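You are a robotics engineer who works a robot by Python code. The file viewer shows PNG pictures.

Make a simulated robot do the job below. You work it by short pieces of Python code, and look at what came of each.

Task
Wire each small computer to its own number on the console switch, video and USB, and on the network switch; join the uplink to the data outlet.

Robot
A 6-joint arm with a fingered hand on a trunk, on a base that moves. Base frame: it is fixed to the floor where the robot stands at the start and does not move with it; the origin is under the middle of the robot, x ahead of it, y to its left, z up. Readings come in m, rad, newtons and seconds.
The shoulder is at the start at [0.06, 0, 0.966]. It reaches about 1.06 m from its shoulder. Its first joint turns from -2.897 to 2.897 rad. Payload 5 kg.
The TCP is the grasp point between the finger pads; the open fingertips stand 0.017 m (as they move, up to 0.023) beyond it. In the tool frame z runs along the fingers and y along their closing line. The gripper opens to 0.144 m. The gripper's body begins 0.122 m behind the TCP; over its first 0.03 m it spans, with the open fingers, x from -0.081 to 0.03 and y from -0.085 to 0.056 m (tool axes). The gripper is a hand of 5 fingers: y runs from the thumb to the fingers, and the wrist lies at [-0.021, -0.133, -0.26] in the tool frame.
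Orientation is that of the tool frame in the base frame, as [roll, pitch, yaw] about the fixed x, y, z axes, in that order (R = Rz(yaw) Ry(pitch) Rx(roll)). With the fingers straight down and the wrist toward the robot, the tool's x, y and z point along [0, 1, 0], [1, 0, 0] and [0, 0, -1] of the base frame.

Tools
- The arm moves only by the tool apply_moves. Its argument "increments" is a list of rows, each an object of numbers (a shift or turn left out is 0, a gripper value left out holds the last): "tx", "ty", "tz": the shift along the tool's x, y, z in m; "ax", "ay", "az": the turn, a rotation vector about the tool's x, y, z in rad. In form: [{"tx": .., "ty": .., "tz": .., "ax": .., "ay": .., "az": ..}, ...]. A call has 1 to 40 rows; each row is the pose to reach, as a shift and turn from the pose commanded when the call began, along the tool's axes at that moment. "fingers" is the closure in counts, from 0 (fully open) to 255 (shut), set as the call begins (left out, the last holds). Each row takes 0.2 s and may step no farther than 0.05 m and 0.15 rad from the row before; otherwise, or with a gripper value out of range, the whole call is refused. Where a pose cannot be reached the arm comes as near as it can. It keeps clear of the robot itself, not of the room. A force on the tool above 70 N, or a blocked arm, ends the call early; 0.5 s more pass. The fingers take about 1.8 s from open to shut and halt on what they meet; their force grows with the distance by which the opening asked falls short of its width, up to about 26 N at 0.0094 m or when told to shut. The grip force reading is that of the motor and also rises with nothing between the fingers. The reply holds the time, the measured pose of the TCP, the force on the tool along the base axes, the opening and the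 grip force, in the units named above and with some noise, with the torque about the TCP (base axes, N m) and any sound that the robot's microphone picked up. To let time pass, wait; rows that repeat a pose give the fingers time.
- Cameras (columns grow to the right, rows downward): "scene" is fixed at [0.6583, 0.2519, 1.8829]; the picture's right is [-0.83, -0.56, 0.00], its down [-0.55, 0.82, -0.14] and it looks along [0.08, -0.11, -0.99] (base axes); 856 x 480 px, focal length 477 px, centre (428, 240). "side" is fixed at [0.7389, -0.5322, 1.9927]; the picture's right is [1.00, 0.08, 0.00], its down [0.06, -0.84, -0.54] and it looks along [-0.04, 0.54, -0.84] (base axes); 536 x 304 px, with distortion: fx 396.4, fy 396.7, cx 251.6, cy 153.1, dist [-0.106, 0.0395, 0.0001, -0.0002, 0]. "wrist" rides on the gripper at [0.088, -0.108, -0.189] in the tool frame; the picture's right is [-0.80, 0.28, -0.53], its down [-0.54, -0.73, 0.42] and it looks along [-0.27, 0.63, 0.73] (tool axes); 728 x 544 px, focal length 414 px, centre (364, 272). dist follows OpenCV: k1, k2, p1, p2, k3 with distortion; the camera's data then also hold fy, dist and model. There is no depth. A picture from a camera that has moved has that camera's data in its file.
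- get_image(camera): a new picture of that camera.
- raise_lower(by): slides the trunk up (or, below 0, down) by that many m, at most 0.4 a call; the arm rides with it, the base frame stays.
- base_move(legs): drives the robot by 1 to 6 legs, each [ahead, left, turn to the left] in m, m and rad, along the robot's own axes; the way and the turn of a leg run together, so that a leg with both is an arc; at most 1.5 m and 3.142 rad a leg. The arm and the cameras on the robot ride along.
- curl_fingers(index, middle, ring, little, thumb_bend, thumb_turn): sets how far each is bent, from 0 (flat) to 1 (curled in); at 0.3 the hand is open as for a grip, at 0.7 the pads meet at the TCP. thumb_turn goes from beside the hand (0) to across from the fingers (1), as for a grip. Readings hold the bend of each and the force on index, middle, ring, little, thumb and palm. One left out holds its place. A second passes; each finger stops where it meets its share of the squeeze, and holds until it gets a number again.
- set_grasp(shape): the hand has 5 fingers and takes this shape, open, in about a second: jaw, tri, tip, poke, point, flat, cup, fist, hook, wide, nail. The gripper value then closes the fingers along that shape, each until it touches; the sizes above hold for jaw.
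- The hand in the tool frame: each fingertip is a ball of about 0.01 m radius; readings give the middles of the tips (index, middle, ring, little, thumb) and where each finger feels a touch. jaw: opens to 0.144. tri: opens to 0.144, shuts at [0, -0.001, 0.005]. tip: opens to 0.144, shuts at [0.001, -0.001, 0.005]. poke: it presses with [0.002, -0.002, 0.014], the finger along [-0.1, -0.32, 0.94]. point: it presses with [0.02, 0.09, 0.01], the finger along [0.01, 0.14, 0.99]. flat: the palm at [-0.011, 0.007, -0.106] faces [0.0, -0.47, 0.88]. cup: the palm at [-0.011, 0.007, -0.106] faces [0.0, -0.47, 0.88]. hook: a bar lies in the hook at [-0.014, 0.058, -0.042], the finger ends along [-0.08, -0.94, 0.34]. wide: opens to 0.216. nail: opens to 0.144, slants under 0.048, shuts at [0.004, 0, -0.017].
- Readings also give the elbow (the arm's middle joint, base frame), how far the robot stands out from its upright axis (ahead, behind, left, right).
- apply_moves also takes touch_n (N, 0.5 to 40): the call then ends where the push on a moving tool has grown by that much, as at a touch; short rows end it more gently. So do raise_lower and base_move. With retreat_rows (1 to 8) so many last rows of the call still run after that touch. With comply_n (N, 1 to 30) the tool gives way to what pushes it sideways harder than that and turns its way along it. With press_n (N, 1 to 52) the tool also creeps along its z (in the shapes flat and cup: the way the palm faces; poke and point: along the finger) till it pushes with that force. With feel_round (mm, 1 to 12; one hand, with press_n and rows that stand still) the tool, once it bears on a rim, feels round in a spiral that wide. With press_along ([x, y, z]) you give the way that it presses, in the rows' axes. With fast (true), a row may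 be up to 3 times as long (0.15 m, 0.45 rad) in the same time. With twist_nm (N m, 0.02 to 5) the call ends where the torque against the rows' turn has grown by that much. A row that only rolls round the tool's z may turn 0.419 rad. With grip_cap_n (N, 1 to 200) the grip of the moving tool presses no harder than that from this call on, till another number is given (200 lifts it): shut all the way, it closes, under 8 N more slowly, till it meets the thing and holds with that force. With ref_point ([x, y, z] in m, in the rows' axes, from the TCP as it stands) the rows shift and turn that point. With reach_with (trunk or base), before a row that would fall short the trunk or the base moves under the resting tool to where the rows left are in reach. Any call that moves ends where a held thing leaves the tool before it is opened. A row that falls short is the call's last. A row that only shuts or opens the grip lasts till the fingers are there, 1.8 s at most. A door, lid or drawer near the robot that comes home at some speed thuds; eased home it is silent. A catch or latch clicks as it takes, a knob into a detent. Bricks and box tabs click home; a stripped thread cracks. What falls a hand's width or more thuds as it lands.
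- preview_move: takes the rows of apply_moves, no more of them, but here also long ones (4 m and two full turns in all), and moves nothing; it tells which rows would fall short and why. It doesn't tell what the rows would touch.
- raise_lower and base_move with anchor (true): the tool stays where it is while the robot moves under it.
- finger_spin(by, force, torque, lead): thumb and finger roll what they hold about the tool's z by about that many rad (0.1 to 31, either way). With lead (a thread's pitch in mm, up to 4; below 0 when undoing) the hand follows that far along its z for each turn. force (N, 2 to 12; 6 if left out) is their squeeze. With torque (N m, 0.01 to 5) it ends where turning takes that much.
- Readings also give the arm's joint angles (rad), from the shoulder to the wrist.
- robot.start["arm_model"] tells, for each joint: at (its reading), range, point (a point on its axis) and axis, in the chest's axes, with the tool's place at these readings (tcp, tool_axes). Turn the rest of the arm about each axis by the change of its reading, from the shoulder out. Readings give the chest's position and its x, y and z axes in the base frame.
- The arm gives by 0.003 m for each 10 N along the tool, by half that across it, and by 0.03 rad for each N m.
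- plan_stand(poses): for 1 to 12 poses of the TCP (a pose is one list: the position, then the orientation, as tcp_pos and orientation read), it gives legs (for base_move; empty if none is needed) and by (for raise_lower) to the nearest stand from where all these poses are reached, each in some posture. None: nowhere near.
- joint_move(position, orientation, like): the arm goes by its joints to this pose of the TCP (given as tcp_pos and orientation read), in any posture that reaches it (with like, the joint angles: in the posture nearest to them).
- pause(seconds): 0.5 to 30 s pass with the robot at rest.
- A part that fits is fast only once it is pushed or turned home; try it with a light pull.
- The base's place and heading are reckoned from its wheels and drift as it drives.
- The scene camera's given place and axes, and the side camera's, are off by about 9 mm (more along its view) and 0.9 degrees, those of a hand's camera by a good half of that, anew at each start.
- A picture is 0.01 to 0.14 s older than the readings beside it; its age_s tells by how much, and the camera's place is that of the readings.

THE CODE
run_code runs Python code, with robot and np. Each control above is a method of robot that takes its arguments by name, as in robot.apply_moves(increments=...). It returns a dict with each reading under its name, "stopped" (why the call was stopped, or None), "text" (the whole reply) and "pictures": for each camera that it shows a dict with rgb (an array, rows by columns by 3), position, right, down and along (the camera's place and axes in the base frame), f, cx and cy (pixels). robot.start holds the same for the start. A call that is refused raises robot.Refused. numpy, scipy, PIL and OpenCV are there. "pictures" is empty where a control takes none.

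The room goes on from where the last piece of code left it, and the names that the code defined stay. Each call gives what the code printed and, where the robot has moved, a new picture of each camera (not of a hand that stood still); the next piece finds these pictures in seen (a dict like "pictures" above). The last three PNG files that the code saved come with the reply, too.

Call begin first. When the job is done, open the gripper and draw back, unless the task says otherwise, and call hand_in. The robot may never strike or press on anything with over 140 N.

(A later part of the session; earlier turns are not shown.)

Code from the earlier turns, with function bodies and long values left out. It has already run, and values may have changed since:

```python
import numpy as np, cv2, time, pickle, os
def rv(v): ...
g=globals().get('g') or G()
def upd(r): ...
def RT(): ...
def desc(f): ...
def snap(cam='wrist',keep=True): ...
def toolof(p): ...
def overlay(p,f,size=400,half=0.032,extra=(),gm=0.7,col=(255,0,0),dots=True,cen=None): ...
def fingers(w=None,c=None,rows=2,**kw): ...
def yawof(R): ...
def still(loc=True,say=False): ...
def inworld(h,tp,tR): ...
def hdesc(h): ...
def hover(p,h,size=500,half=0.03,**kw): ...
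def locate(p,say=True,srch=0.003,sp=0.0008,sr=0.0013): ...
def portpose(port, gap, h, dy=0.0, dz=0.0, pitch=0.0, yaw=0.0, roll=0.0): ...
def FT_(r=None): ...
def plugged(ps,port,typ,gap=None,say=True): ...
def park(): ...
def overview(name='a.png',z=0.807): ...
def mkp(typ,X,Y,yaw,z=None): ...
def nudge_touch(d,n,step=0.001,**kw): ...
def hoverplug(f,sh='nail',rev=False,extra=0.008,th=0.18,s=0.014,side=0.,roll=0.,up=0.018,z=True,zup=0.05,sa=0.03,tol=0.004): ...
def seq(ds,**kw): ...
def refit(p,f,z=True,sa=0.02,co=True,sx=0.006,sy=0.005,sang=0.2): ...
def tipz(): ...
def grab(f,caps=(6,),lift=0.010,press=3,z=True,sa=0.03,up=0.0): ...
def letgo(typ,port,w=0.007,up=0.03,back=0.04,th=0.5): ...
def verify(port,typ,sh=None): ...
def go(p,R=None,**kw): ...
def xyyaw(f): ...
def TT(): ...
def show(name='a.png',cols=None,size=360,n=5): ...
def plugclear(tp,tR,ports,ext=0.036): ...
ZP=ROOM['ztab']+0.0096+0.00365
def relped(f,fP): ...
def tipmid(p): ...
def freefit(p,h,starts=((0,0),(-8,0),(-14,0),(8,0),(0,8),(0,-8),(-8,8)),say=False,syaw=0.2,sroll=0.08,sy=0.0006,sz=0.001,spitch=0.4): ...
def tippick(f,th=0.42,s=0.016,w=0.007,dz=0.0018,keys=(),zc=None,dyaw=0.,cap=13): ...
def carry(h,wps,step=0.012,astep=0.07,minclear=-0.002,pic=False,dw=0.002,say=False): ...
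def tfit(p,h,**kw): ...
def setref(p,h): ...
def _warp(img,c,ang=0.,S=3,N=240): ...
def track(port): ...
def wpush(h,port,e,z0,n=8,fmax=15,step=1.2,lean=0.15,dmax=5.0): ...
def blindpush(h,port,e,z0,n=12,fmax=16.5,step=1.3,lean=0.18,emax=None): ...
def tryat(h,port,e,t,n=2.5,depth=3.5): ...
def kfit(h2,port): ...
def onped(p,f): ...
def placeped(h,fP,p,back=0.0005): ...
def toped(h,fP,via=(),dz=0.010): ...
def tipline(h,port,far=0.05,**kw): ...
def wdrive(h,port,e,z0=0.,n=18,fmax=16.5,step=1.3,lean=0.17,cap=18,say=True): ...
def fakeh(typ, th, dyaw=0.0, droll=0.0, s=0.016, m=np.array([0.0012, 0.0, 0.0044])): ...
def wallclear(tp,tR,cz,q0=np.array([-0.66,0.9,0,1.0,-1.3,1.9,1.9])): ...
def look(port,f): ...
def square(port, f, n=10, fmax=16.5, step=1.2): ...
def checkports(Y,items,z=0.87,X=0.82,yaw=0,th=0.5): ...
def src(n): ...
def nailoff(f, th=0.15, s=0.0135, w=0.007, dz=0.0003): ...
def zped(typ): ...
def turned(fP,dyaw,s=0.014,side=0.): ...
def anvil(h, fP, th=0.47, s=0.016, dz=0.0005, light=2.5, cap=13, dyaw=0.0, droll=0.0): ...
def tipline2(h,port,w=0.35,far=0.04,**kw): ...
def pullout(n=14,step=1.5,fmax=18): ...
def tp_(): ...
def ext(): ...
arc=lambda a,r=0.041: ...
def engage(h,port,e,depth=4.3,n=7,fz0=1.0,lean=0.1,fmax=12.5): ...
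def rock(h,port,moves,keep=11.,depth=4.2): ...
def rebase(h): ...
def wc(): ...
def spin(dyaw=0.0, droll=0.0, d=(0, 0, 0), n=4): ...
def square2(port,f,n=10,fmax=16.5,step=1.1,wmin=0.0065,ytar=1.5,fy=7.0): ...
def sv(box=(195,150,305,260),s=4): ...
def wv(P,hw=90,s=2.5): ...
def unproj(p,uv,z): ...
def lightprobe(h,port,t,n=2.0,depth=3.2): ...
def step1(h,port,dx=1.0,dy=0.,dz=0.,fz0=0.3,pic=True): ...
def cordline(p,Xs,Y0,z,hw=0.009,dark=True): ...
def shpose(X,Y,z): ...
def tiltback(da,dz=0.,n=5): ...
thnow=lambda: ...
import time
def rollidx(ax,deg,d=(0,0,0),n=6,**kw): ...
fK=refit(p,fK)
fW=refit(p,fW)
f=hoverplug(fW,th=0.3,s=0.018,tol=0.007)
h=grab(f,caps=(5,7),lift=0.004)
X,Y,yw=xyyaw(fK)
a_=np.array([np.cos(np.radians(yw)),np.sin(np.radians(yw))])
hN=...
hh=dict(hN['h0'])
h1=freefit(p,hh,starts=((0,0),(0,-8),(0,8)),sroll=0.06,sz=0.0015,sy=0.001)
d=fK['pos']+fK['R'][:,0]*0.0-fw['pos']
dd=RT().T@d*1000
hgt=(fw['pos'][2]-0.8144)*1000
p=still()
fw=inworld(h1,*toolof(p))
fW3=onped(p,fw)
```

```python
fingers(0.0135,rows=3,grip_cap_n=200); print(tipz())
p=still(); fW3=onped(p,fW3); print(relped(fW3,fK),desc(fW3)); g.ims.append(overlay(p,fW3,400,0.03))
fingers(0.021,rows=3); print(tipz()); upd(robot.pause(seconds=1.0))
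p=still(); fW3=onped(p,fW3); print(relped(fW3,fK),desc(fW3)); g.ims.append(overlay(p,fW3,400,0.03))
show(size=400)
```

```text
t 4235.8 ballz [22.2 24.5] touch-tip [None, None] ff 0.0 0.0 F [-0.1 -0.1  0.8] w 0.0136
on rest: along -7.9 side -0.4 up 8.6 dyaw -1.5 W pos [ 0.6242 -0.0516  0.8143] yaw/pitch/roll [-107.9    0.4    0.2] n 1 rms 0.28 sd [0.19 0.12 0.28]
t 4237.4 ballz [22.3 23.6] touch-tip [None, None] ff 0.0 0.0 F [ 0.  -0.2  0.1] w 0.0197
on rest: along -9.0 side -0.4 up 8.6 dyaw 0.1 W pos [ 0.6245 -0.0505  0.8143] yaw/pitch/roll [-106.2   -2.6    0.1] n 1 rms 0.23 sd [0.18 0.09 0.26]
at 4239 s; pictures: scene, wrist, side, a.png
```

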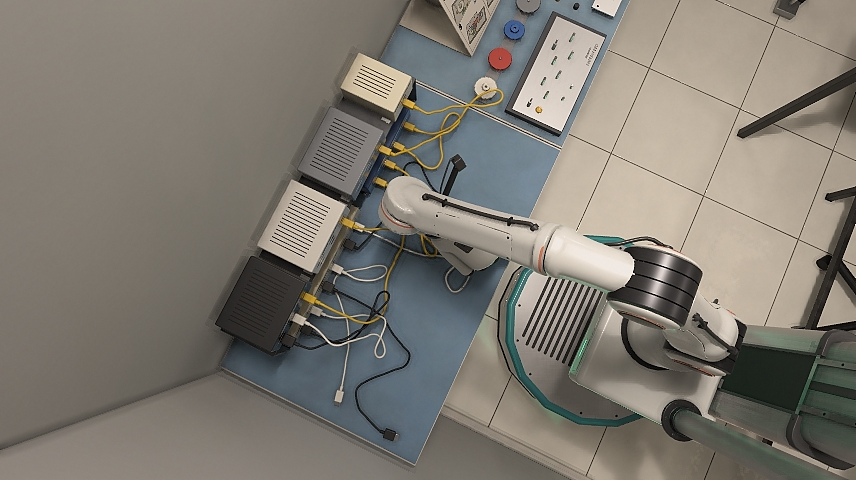

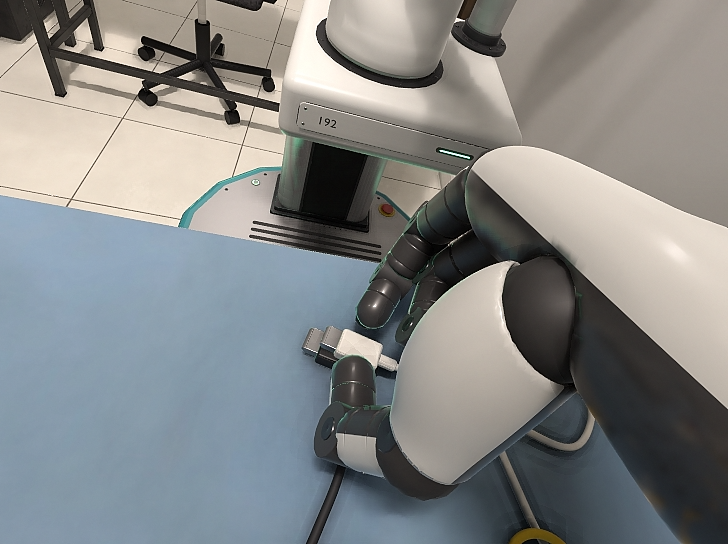

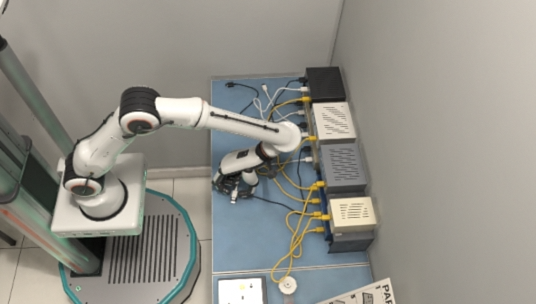

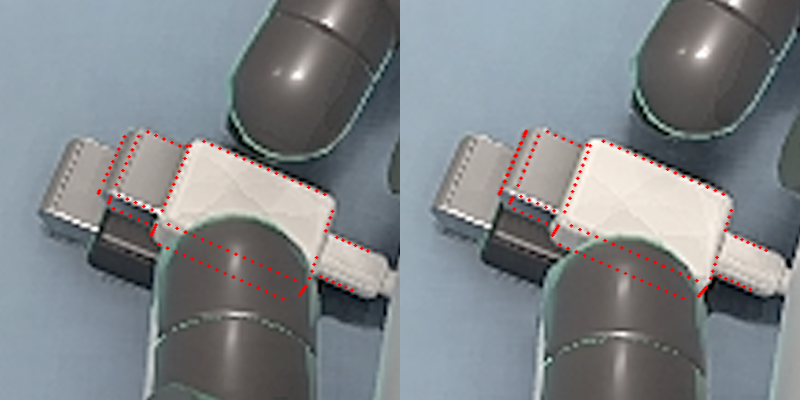

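```python
for k in range(2):
    upd(robot.pause(seconds=2.0)); p=snap(keep=False); fW3=onped(p,fW3); print(relped(fW3,fK),desc(fW3)); g.ims.append(overlay(p,fW3,400,0.03))
show(size=400)
```

```text
on rest: along -9.0 side -0.3 up 8.6 dyaw 0.2 W pos [ 0.6245 -0.0505  0.8143] yaw/pitch/roll [-106.1   -2.6    0.1] n 1 rms 0.23 sd [0.16 0.09 0.27]
on rest: along -9.0 side -0.3 up 8.6 dyaw 0.3 W pos [ 0.6245 -0.0505  0.8143] yaw/pitch/roll [-106.1   -2.8    0.1] n 1 rms 0.22 sd [0.16 0.09 0.27]
at 4243 s; pictures: scene, wrist, side, a.png
```

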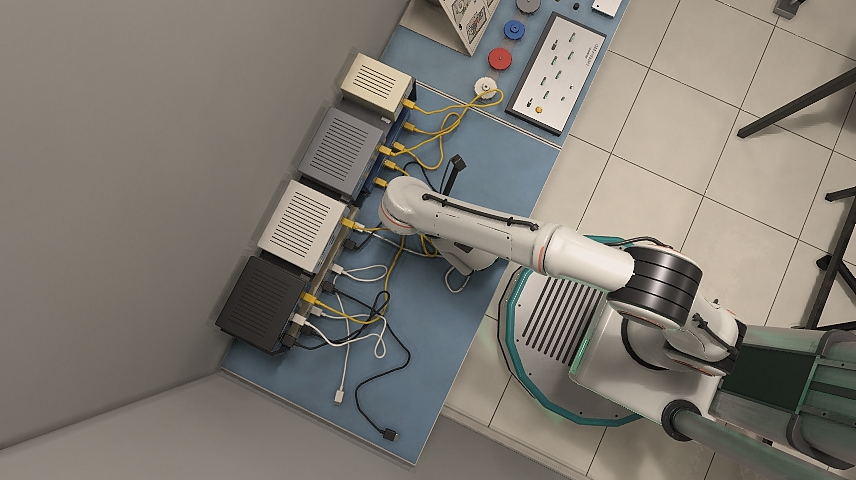

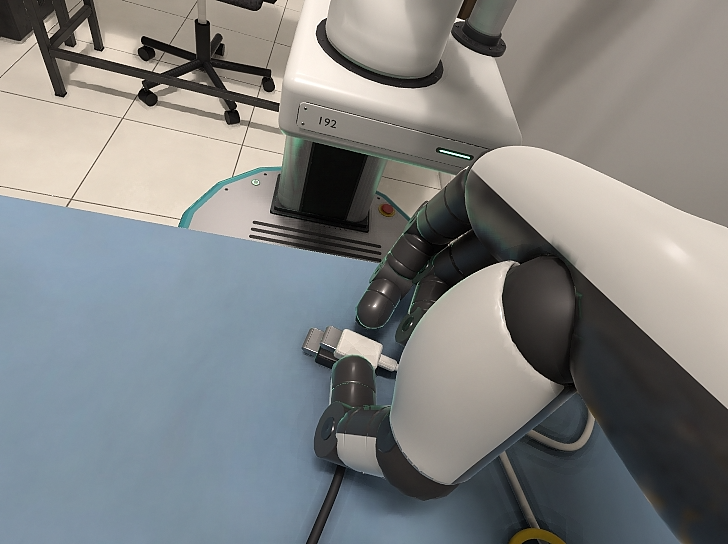

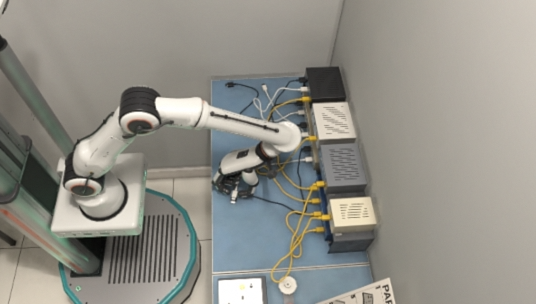

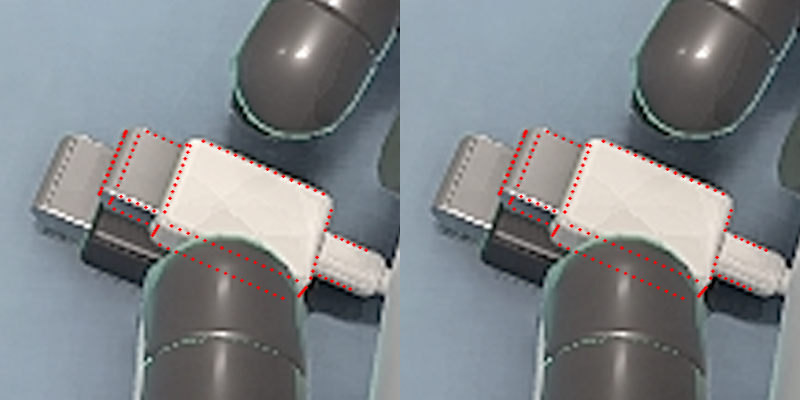

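```python
print(ZP)
fingers(0.028,rows=2)
fW3['R']=RT()@rv([0,0,yawof(fW3['R'])])
hT=tippick(fW3,th=0.42,s=0.016,w=0.007,dz=0.0015,zc=0.8144,cap=13)
show(size=400)
```

```text
0.8143500000000001
hover W pos [ 0.6237 -0.0502  0.8144] yaw/pitch/roll [-106.7   -1.4    0.7] n 1 rms 0.21 sd [0.18 0.11 0.28] moved 0.0009 0.03
  pinch err [-0.  -1.2  2.4] t 4254.4 ballz [16.5 17.6] touch-tip [None, None] ff 0.0 0.1 F [ 0.2 -0.5  0.2] w 0.0211
  pinch err [-0.7 -0.4  0.1] t 4255.6 ballz [13.9 15. ] touch-tip [None, None] ff 0.1 0.0 F [-0.4 -0.2  0.4] w 0.0211
open  W tilt 24.2 yaw 0.6 roll 0.3 pinch(mm) [-17.3  -0.9   0.7] tip [23.8 -0.6 16.4] rms 0.23 sd [0.18 0.1  0.27 0.78 1.26 0.74]
  shut t 4257.4 ballz [13.7 14.6] touch-tip [[0.3, -6.3, 4.3], [0.9, 7.9, 4.6]] ff 4.1 3.7 F [-0.  -0.1  0.8] w 0.0119
  up   t 4258.6 ballz [21.1 22.5] touch-tip [[-0.2, -7.6, -1.0], [-0.6, 7.9, -0.1]] ff 3.2 3.1 F [-0.1 -0.1  0.2] w 0.0118
held  W tilt 22.9 yaw -4.4 roll 1.4 pinch(mm) [-16.6   0.2   0.6] tip [23.4 -1.8 15.6] rms 0.28 sd [0.2  0.26 0.4  1.17 1.23 0.76] t 4259.9 ballz [21.3 21.3] touch-tip [[0.3, -7.0, 0.7], [0.6, 8.1, -0.1]] ff 12.5 12.6 F [ 0.2 -0.1 -0.2] w 0.0086 [0.002, 0.0147, 0.0057] [-0.0009, -0.0161, 0.0044]
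   pinch in plug [-16.1   0.5   0.8]
at 4260 s; pictures: scene, wrist, side, a.png
```

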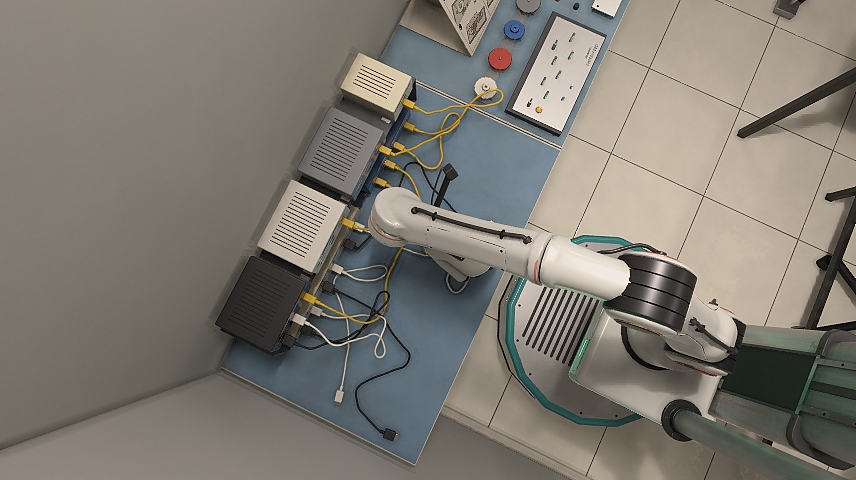

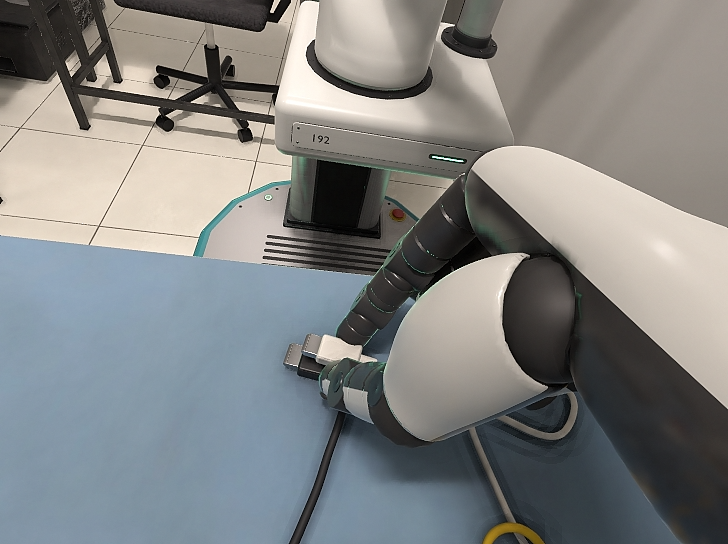

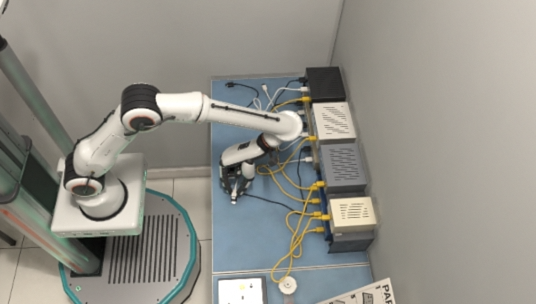

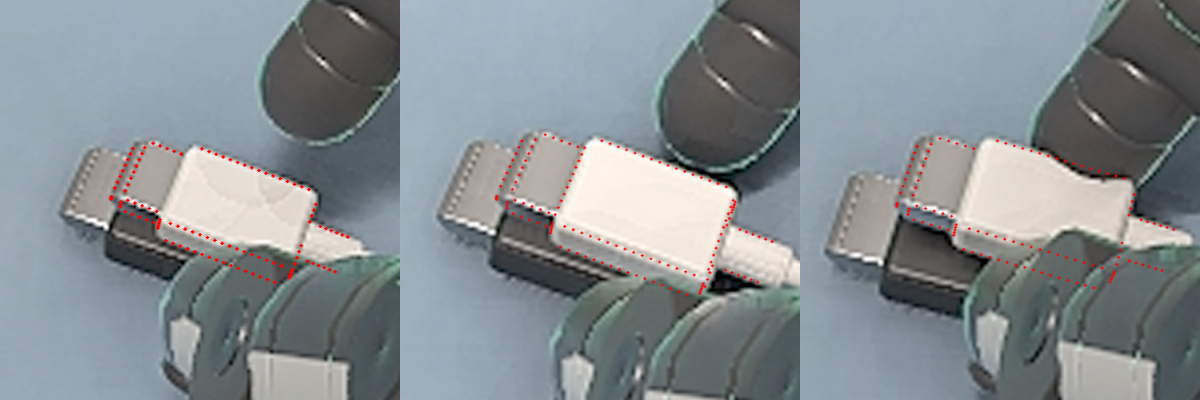

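```python
go(g.p+[0,0,0.02],step=0.005,minclear=-0.03,say=False,hold=0)
wps=[(0.625,-0.06,0.87,-95),(0.65,-0.06,0.91,-55),(0.70,-0.05,0.95,-20),(0.76,-0.035,0.96,0),(0.80,-0.035,0.94,2)]
hT=carry(hT,wps,step=0.008,astep=0.05,say=True); print(g.lost, g.r['chest position'])
p=still(); h4=tfit(p,hT); print(hdesc(h4)[:90]); g.ims.append(hover(p,h4)); sv((210,130,360,260))
for gap in (0.0,-0.009): print(plugclear(*portpose('C3U',gap,hT),['C3L']))
show(size=500)
```

```text
[0.625, -0.06, 0.87, -95.0] t 4262.4 ballz [72.8 72.2] touch-tip [[0.0, -6.5, -0.3], [1.4, 8.0, -0.5]] ff 12.5 12.6 F [-0.1 -0.2 -0.3] w 0.0086
  [0.65, -0.06, 0.91, -55.0] t 4265.7 ballz [108.7 108.1] touch-tip [[0.2, -6.6, -0.8], [1.8, 7.2, -0.3]] ff 12.8 13.0 F [-0.4 -0.   0. ] w 0.0086
  [0.7, -0.05, 0.95, -20.0] t 4268.7 ballz [149.4 149.2] touch-tip [[0.1, -6.7, -0.9], [1.1, 6.8, 1.3]] ff 12.9 13.0 F [ 0.3  0.2 -0.9] w 0.0083
  [0.76, -0.035, 0.96, 0.0] t 4270.9 ballz [157.6 157.1] touch-tip [[1.0, -6.8, -0.3], [0.2, 7.8, 0.5]] ff 12.9 12.9 F [-0.1 -0.7 -1. ] w 0.0083
  [0.8, -0.035, 0.94, 2.0] t 4272.5 ballz [140.9 140.7] touch-tip [[0.4, -6.6, -0.6], [1.4, 8.0, 0.0]] ff 12.9 12.9 F [1.2 0.5 0.4] w 0.0083
False [0.1184, 0.0082, 0.9496]
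W tilt 17.7 yaw -4.4 roll 2.3 pinch(mm) [-16.5  -0.1   0.6] tip [24.2 -2.1 13.3] rms 0.48 
(0.0, 0.92, (np.float64(0.0286), 'hand(0.007, 0.046, -0.046)', 'dev'), {'C3L': (np.float64(0.0078), 'hand(0.003, 0.031, -0.016)')})
(0.0, 0.94, (np.float64(0.0201), 'hand(0.007, 0.046, -0.046)', 'dev'), {'C3L': (np.float64(0.0054), 'hand(0.003, 0.031, -0.016)')})
at 4273 s; pictures: scene, wrist, side, a.png
```

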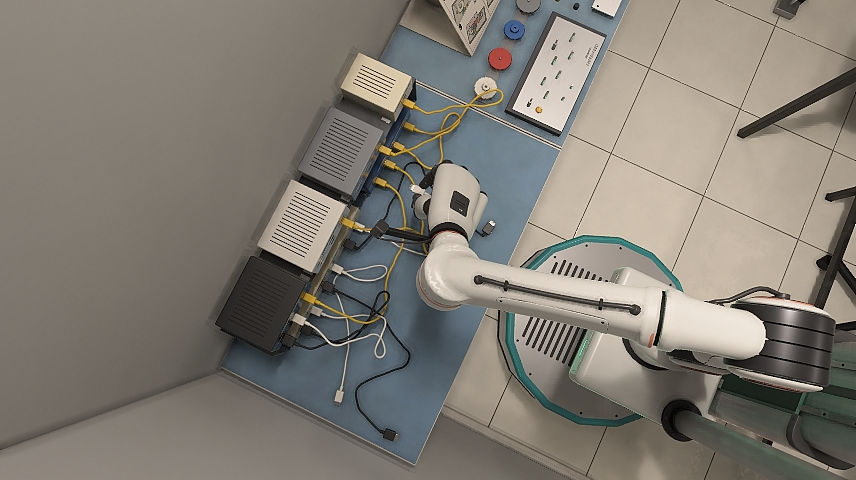

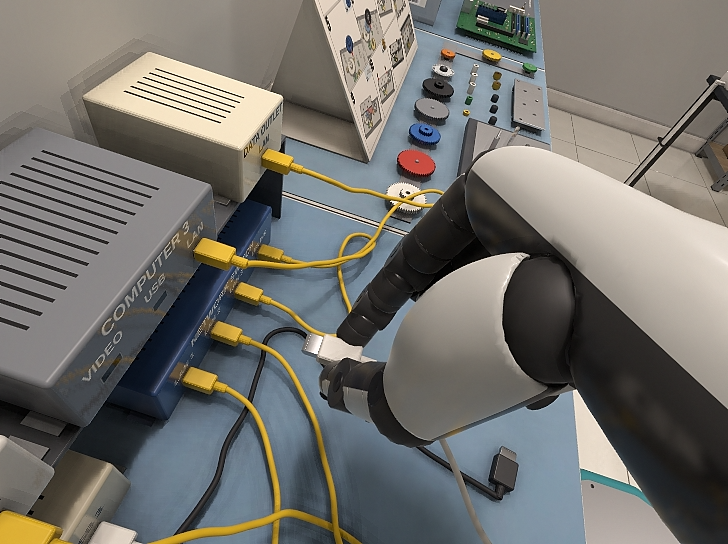

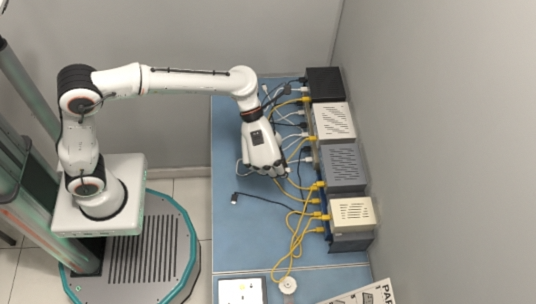

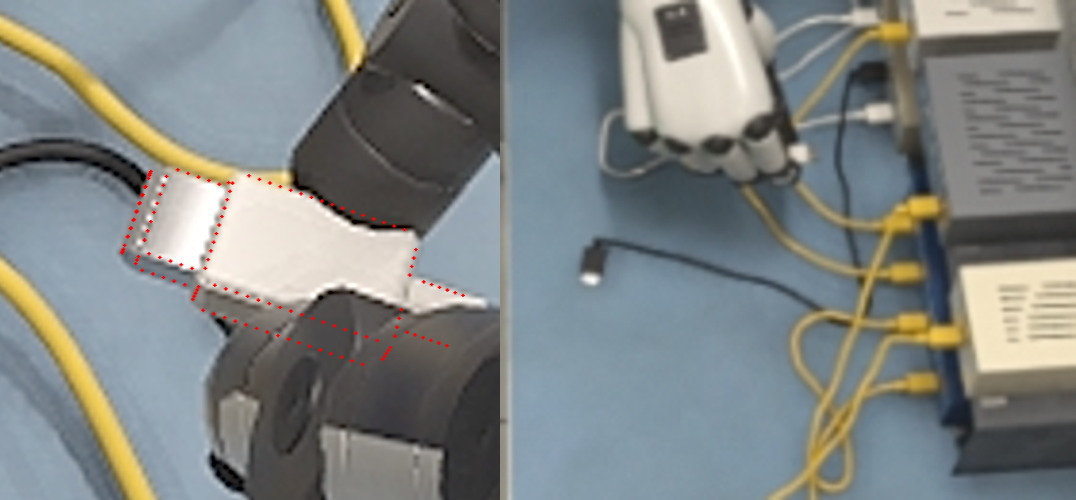

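```python
hm,e=tipline2(hT,'C3U',w=0.6)
e=lightprobe(hm,'C3U',(0.2,0.3))
r,e2,w,sc=track('C3U'); print(e2.round(1),w,sc); g.ims.append(hover(g.lastp,hm))
show(size=500)
```

```text
far  W tilt 20.0 yaw -4.1 roll 2.6 pinch(mm) [-16.5  -0.1   0.4] tip [23.8 -1.9 14.1] rms 0.4
line W tilt 18.4 yaw -4.7 roll 2.3 pinch(mm) [-16.5  -0.1   0.5] tip [24.  -2.2 13.5] rms 0.4 
 use W tilt 21.5 yaw -4.4 roll 1.8 pinch(mm) [-16.5   0.4   0.4] tip [23.6 -1.6 14.7] [-14.9  -1.    0.1] [ 0.  -0.3 -0.3] t 4277.9 ballz [131.4 130.7] touch-tip [[0.5, -7.5, -0.6], [0.9, 7.3, 0.4]] ff 12.9 12.8 F [-0.  -0.2 -0.2] w 0.0083
  near [-4.7  0.4  0.4] [0.  0.  0.1] (8, 0.16, array([-0.2, -0.1, -0. ,  0. ,  0.1, -0.2]))
  near [-4.2 -0.1 -0.3] [ 0.  -0.   0.1] (8, 0.21, array([-0.6, -1.7,  0.4, -0.8,  0.2, -0.5]))
  try (0.2, 0.3) stop [-0.5  0.8 -0.1] F [-1.6  0.1 -0.5] Ty -0.00 ff 12.5 w 0.0082 
      from [-1.8  0.2  0.3]
[ 0.1  0.9 -0.2] -2.0 0.9621027
at 4287 s; pictures: scene, wrist, side, a.png
```

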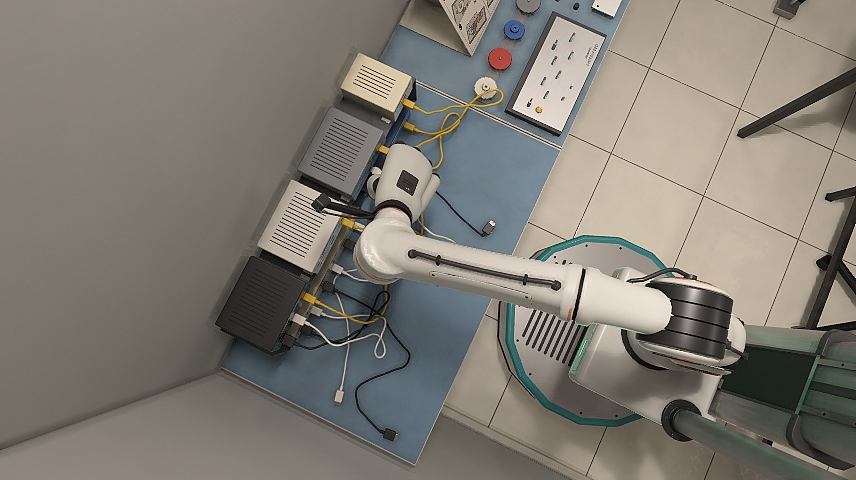

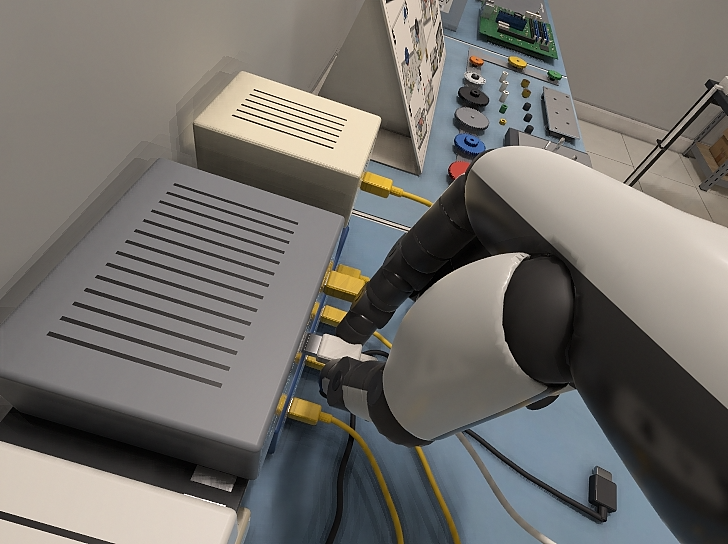

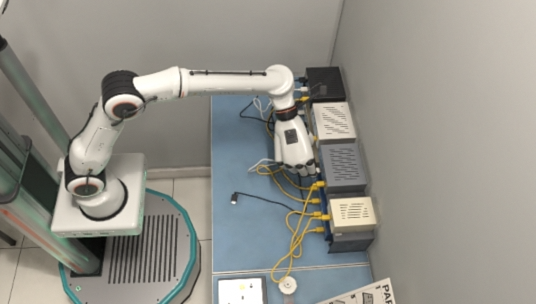

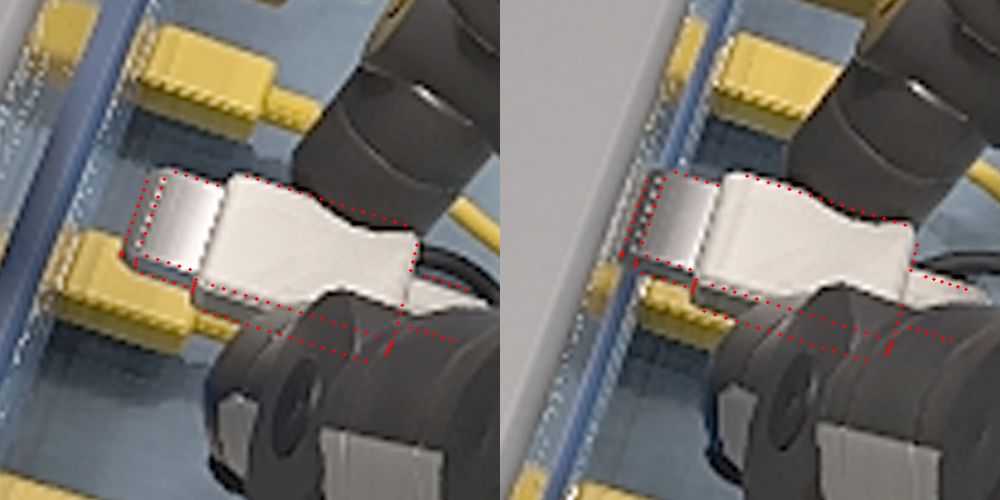

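```python
for t in [(0.0,0.3),(0.0,1.2),(-0.3,-0.7),(-0.8,0.3),(0.6,1.0)]:
    e=lightprobe(hm,'C3U',t)
    if e[0]>1.0: break
r,e2,w,sc=track('C3U'); print(e2.round(1),w,sc); g.ims.append(hover(g.lastp,hm))
show(size=500)
```

```text
try (0.0, 0.3) stop [0.  0.4 0.4] F [-1.1 -0.3 -0.3] Ty 0.00 ff 12.6 w 0.0082 
      from [-2.  -0.1 -0.1]
  try (0.0, 1.2) stop [ 0.5 -0.2  0.5] F [-0.4 -0.2 -0.7] Ty 0.02 ff 13.1 w 0.0081 
      from [-1.5 -0.1  1.2]
  try (-0.3, -0.7) stop [ 0.5 -0.  -1. ] F [-1.2 -0.3 -0. ] Ty -0.01 ff 13.3 w 0.0081 
      from [-1.8 -0.4 -1.6]
  try (-0.8, 0.3) stop [ 0.2 -0.7  0.1] F [-2.2 -0.2 -0.2] Ty 0.00 ff 13.2 w 0.0081 
      from [-3.  -0.8  0.1]
  try (0.6, 1.0) stop [-0.5  0.6  1.3] F [-0.9 -0.2 -0.1] Ty 0.02 ff 13.2 w 0.0095 
      from [-2.   0.8  1.1]
[-0.5  1.2  0.9] 0.0 0.9627478
at 4311 s; pictures: scene, wrist, side, a.png
```

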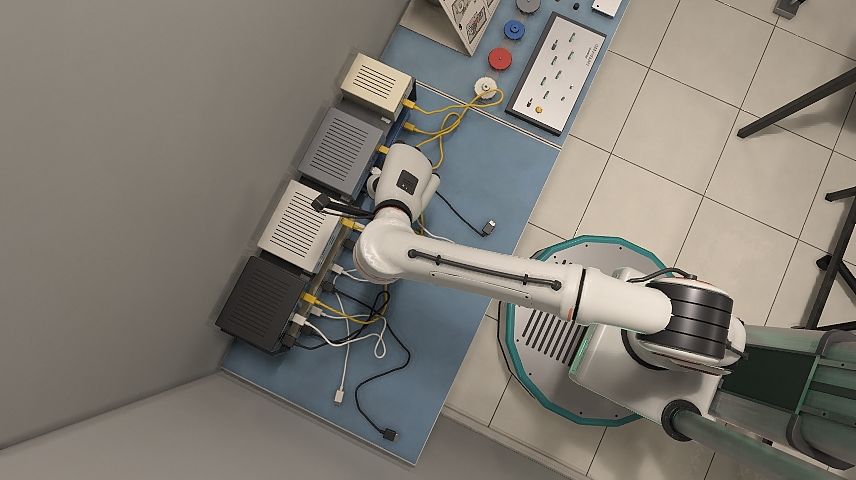

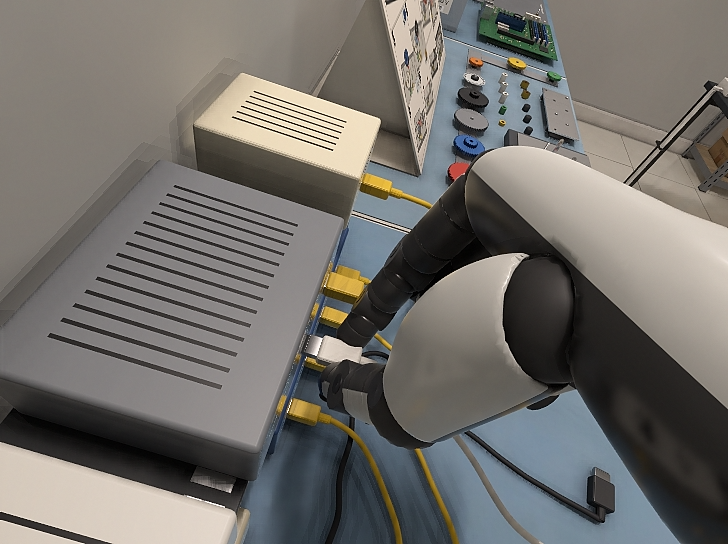

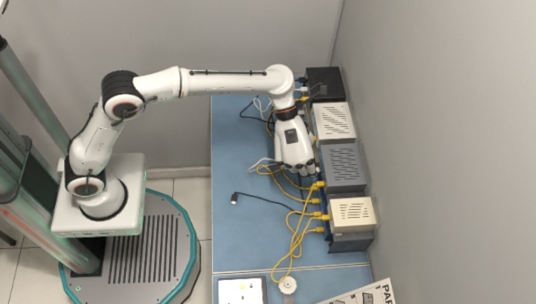

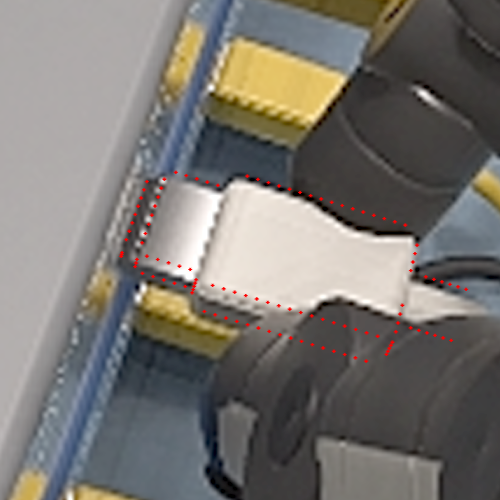

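```python
print(src('track'))
hm2=dict(r); hm2['h0']=hm['h0']
e=lightprobe(hm2,'C3U',(-0.1,-0.2))
for k in range(3):
    e,e2,sc=step1(hm2,'C3U',1.0,pic=(k==2))
    if FT_()[0]<-8: break
show(size=500)
```

```text
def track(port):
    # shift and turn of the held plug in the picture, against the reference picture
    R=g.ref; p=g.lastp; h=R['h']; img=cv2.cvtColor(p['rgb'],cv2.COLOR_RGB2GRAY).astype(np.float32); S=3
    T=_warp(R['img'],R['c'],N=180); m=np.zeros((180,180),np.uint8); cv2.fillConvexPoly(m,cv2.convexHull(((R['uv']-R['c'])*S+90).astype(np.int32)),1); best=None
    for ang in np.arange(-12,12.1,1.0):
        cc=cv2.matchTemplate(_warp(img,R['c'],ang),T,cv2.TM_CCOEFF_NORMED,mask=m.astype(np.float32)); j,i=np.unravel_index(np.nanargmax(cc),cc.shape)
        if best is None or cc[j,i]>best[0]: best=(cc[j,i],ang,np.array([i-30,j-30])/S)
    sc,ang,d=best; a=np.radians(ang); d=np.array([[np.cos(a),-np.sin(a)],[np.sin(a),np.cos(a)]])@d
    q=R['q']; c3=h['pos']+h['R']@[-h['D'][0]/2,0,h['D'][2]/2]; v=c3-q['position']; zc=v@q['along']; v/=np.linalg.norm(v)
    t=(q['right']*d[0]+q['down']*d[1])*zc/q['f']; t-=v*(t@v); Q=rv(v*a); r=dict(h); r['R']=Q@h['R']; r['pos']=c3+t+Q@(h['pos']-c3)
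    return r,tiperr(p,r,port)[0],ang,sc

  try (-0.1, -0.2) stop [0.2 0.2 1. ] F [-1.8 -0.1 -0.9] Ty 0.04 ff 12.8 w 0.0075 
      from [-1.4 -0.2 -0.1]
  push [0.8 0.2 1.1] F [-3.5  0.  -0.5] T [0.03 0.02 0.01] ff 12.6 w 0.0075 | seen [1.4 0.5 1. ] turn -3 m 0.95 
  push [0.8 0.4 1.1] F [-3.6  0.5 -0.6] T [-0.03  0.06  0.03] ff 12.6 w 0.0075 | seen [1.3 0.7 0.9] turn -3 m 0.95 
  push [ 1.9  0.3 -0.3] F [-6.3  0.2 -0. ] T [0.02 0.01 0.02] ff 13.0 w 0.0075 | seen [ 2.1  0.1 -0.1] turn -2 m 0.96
at 4320 s; pictures: scene, wrist, side, a.png
```

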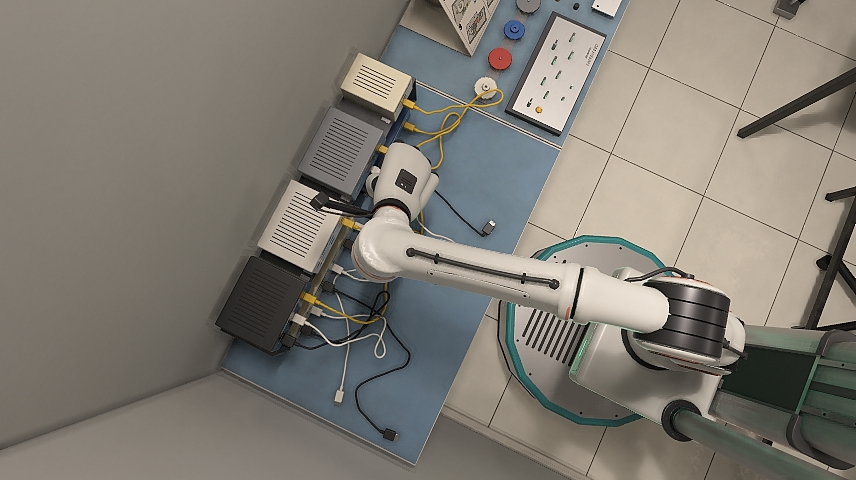

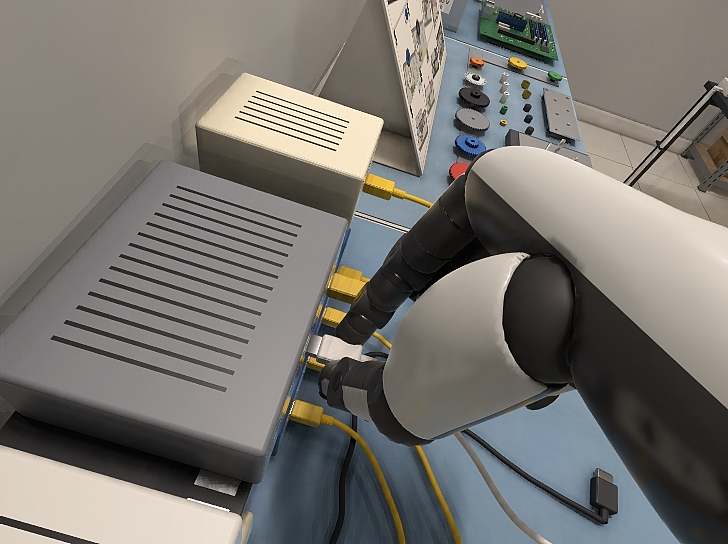

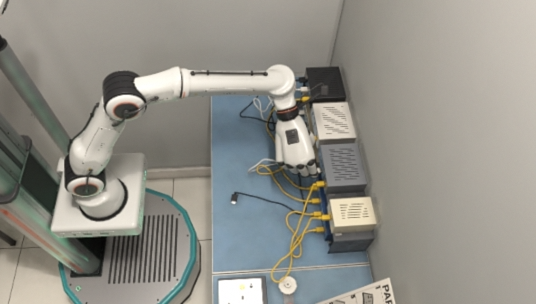

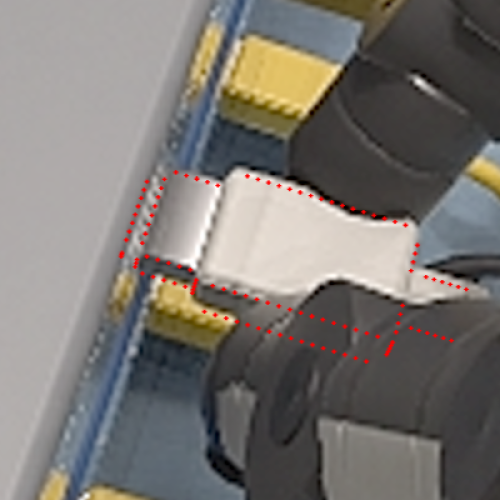

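```python
e,e2=wdrive(hm2,'C3U',e,z0=0.0,n=14)
show(size=500)
```

```text
push [ 2.6  0.4 -0.5] F [-6.6 -0.2  0.3] ff 13.2 w 0.0075 | seen [ 2.7  0.  -0.3] turn -2 m 0.96 
  push [ 3.4  0.5 -0.5] F [-8.7 -0.7  0.1] ff 13.4 w 0.0075 | seen [ 3.4 -0.2 -0.1] turn -1 m 0.96 
  push [4.2 1.  0.2] F [-9.3 -0.6  0.1] ff 13.4 w 0.0102 | seen [3.5 0.3 0.7] turn -1 m 0.90 
  push [ 4.5  1.2 -0.2] F [-10.1  -0.5   0.4] ff 13.5 w 0.0105 | seen [ 3.6 -0.   0.5] turn 0 m 0.90 
  push [5.4 1.3 0.3] F [-11.6  -0.6  -0. ] ff 17.6 w 0.0093 | seen [4.3 0.3 0.9] turn -1 m 0.91 
  push [6.1 1.1 0.1] F [-13.2  -0.9  -0.2] ff 17.9 w 0.0093 | seen [4.5 0.2 0.7] turn -1 m 0.91 
  push [8.5 1.5 0.1] F [-12.2  -1.3  -0.1] ff 18.5 w 0.0093 | seen [7.2 0.4 0.8] turn -1 m 0.88 ['heard: snap']
  push [ 9.6  1.5 -0.5] F [-11.7  -1.7  -0.1] ff 18.8 w 0.0093 | seen [8.4 0.1 0.4] turn 0 m 0.85 
  push [10.1  1.6 -0.9] F [-14.2  -2.6   0.1] ff 19.7 w 0.0092 | seen [ 9.1 -0.3  0.2] turn 1 m 0.84 
  push [11.3  1.3 -0.5] F [-17.   -2.9  -0.1] ff 19.3 w 0.0093 | seen [ 9.1 -0.   0.4] turn 0 m 0.81 
t 4330.1 ballz [130.6 130.9] touch-tip [[0.3, -5.7, 0.7], [0.7, 7.4, 1.1]] ff 19.3 15.9 F [-17.   -2.9  -0.1] w 0.0093
at 4330 s; pictures: scene, wrist, side, a.png
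```

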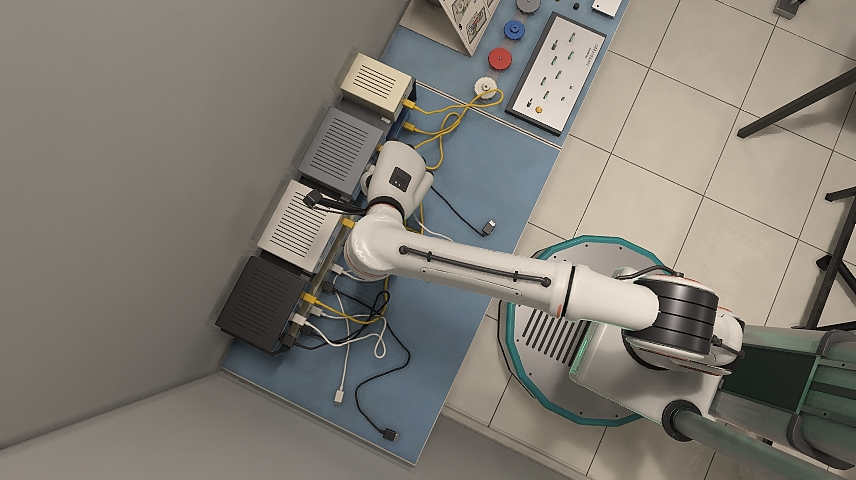

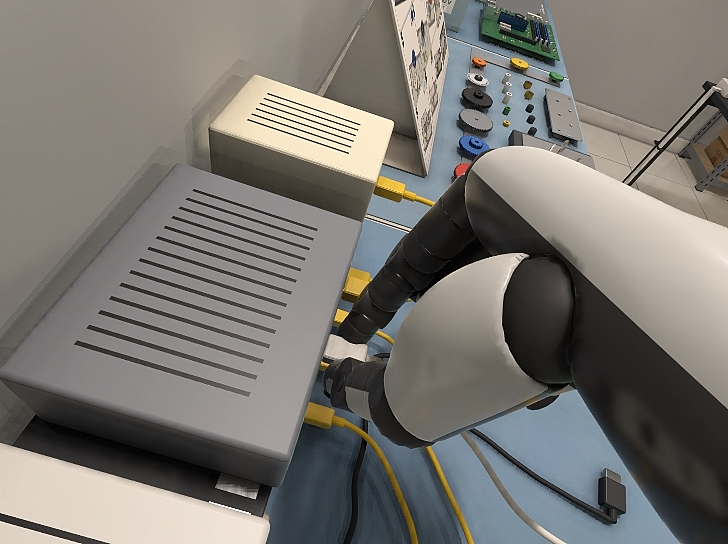

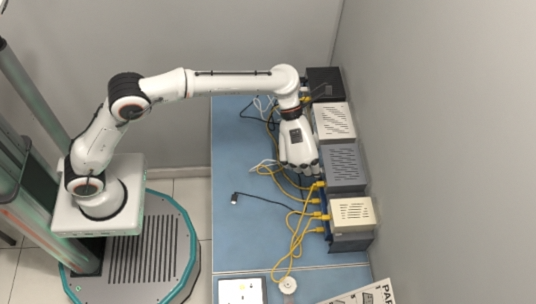

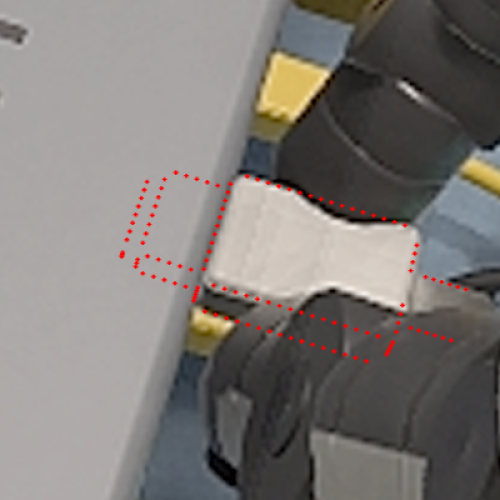

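```python
letgo('W','C3U',w=0.007)
f=verify('C3U','W'); p=g.lastp if False else snap(keep=False); locate(p,say=False); fl=plugged(p,'C3L','Y'); g.ims.append(overlay(p,fl,500,0.035))
show(size=500)
```

```text
C3U gap -0.1 mm off [0.1 0.1] ypr [-1.6  0.9  1.8] rms 0.24
C3L gap 0.1 mm off [-0.2  0.3] ypr [ 1.2 -0.8 -0.5] rms 0.51
at 4337 s; pictures: scene, wrist, side, a.png
```

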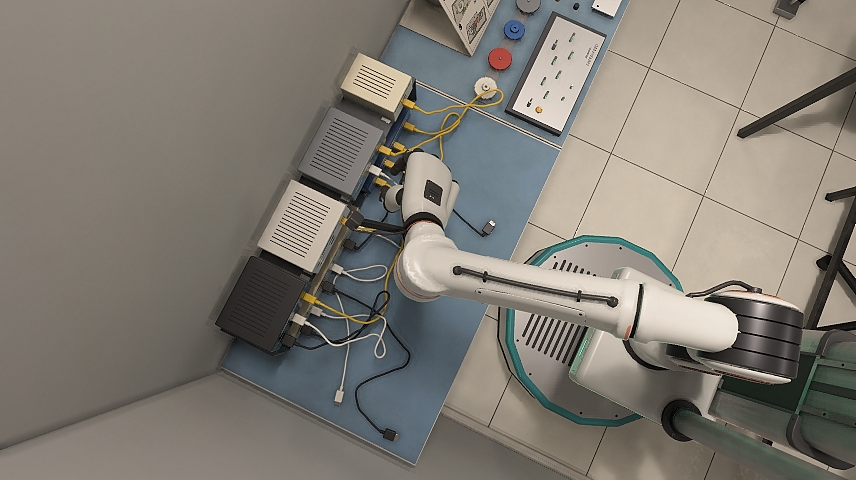

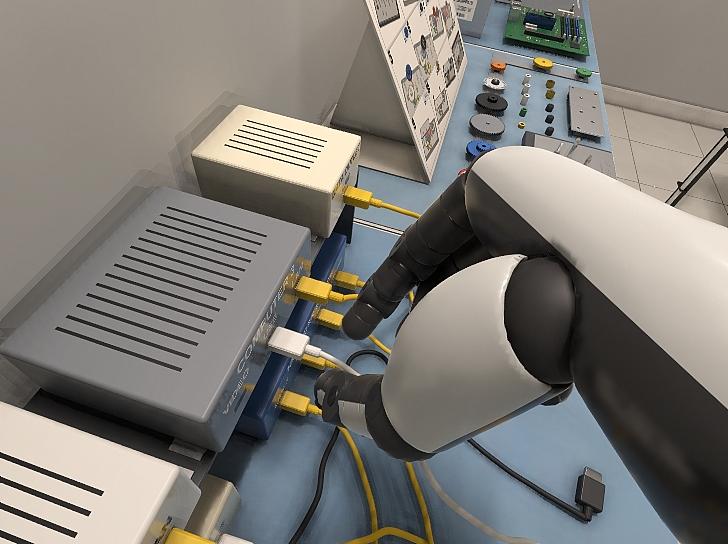

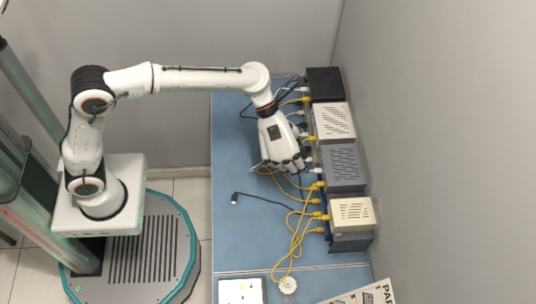

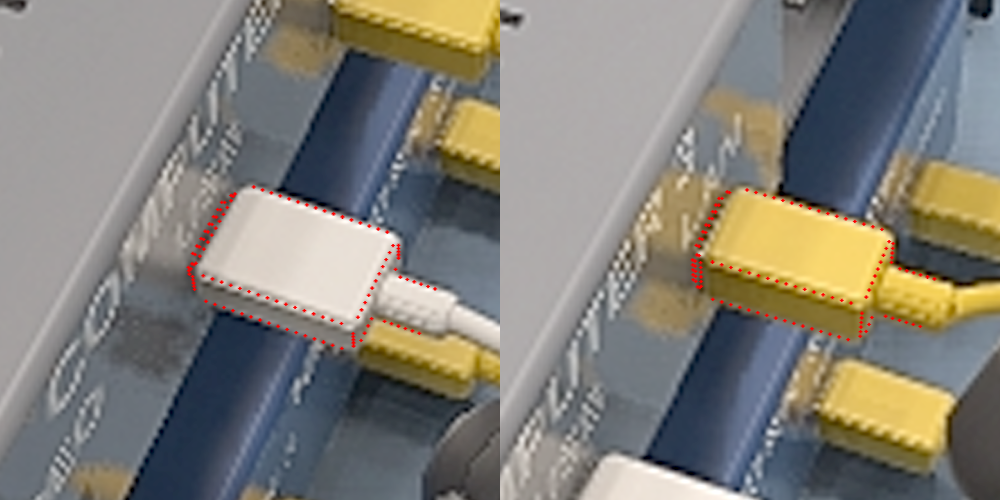

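```python
go(g.p+RT()@[-0.05,0,0.05],say=False); park(); ps=overview('o.png'); print(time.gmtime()[3:5])
```

```text
(9, 58)
at 4344 s; pictures: scene, wrist, side, o.png
```

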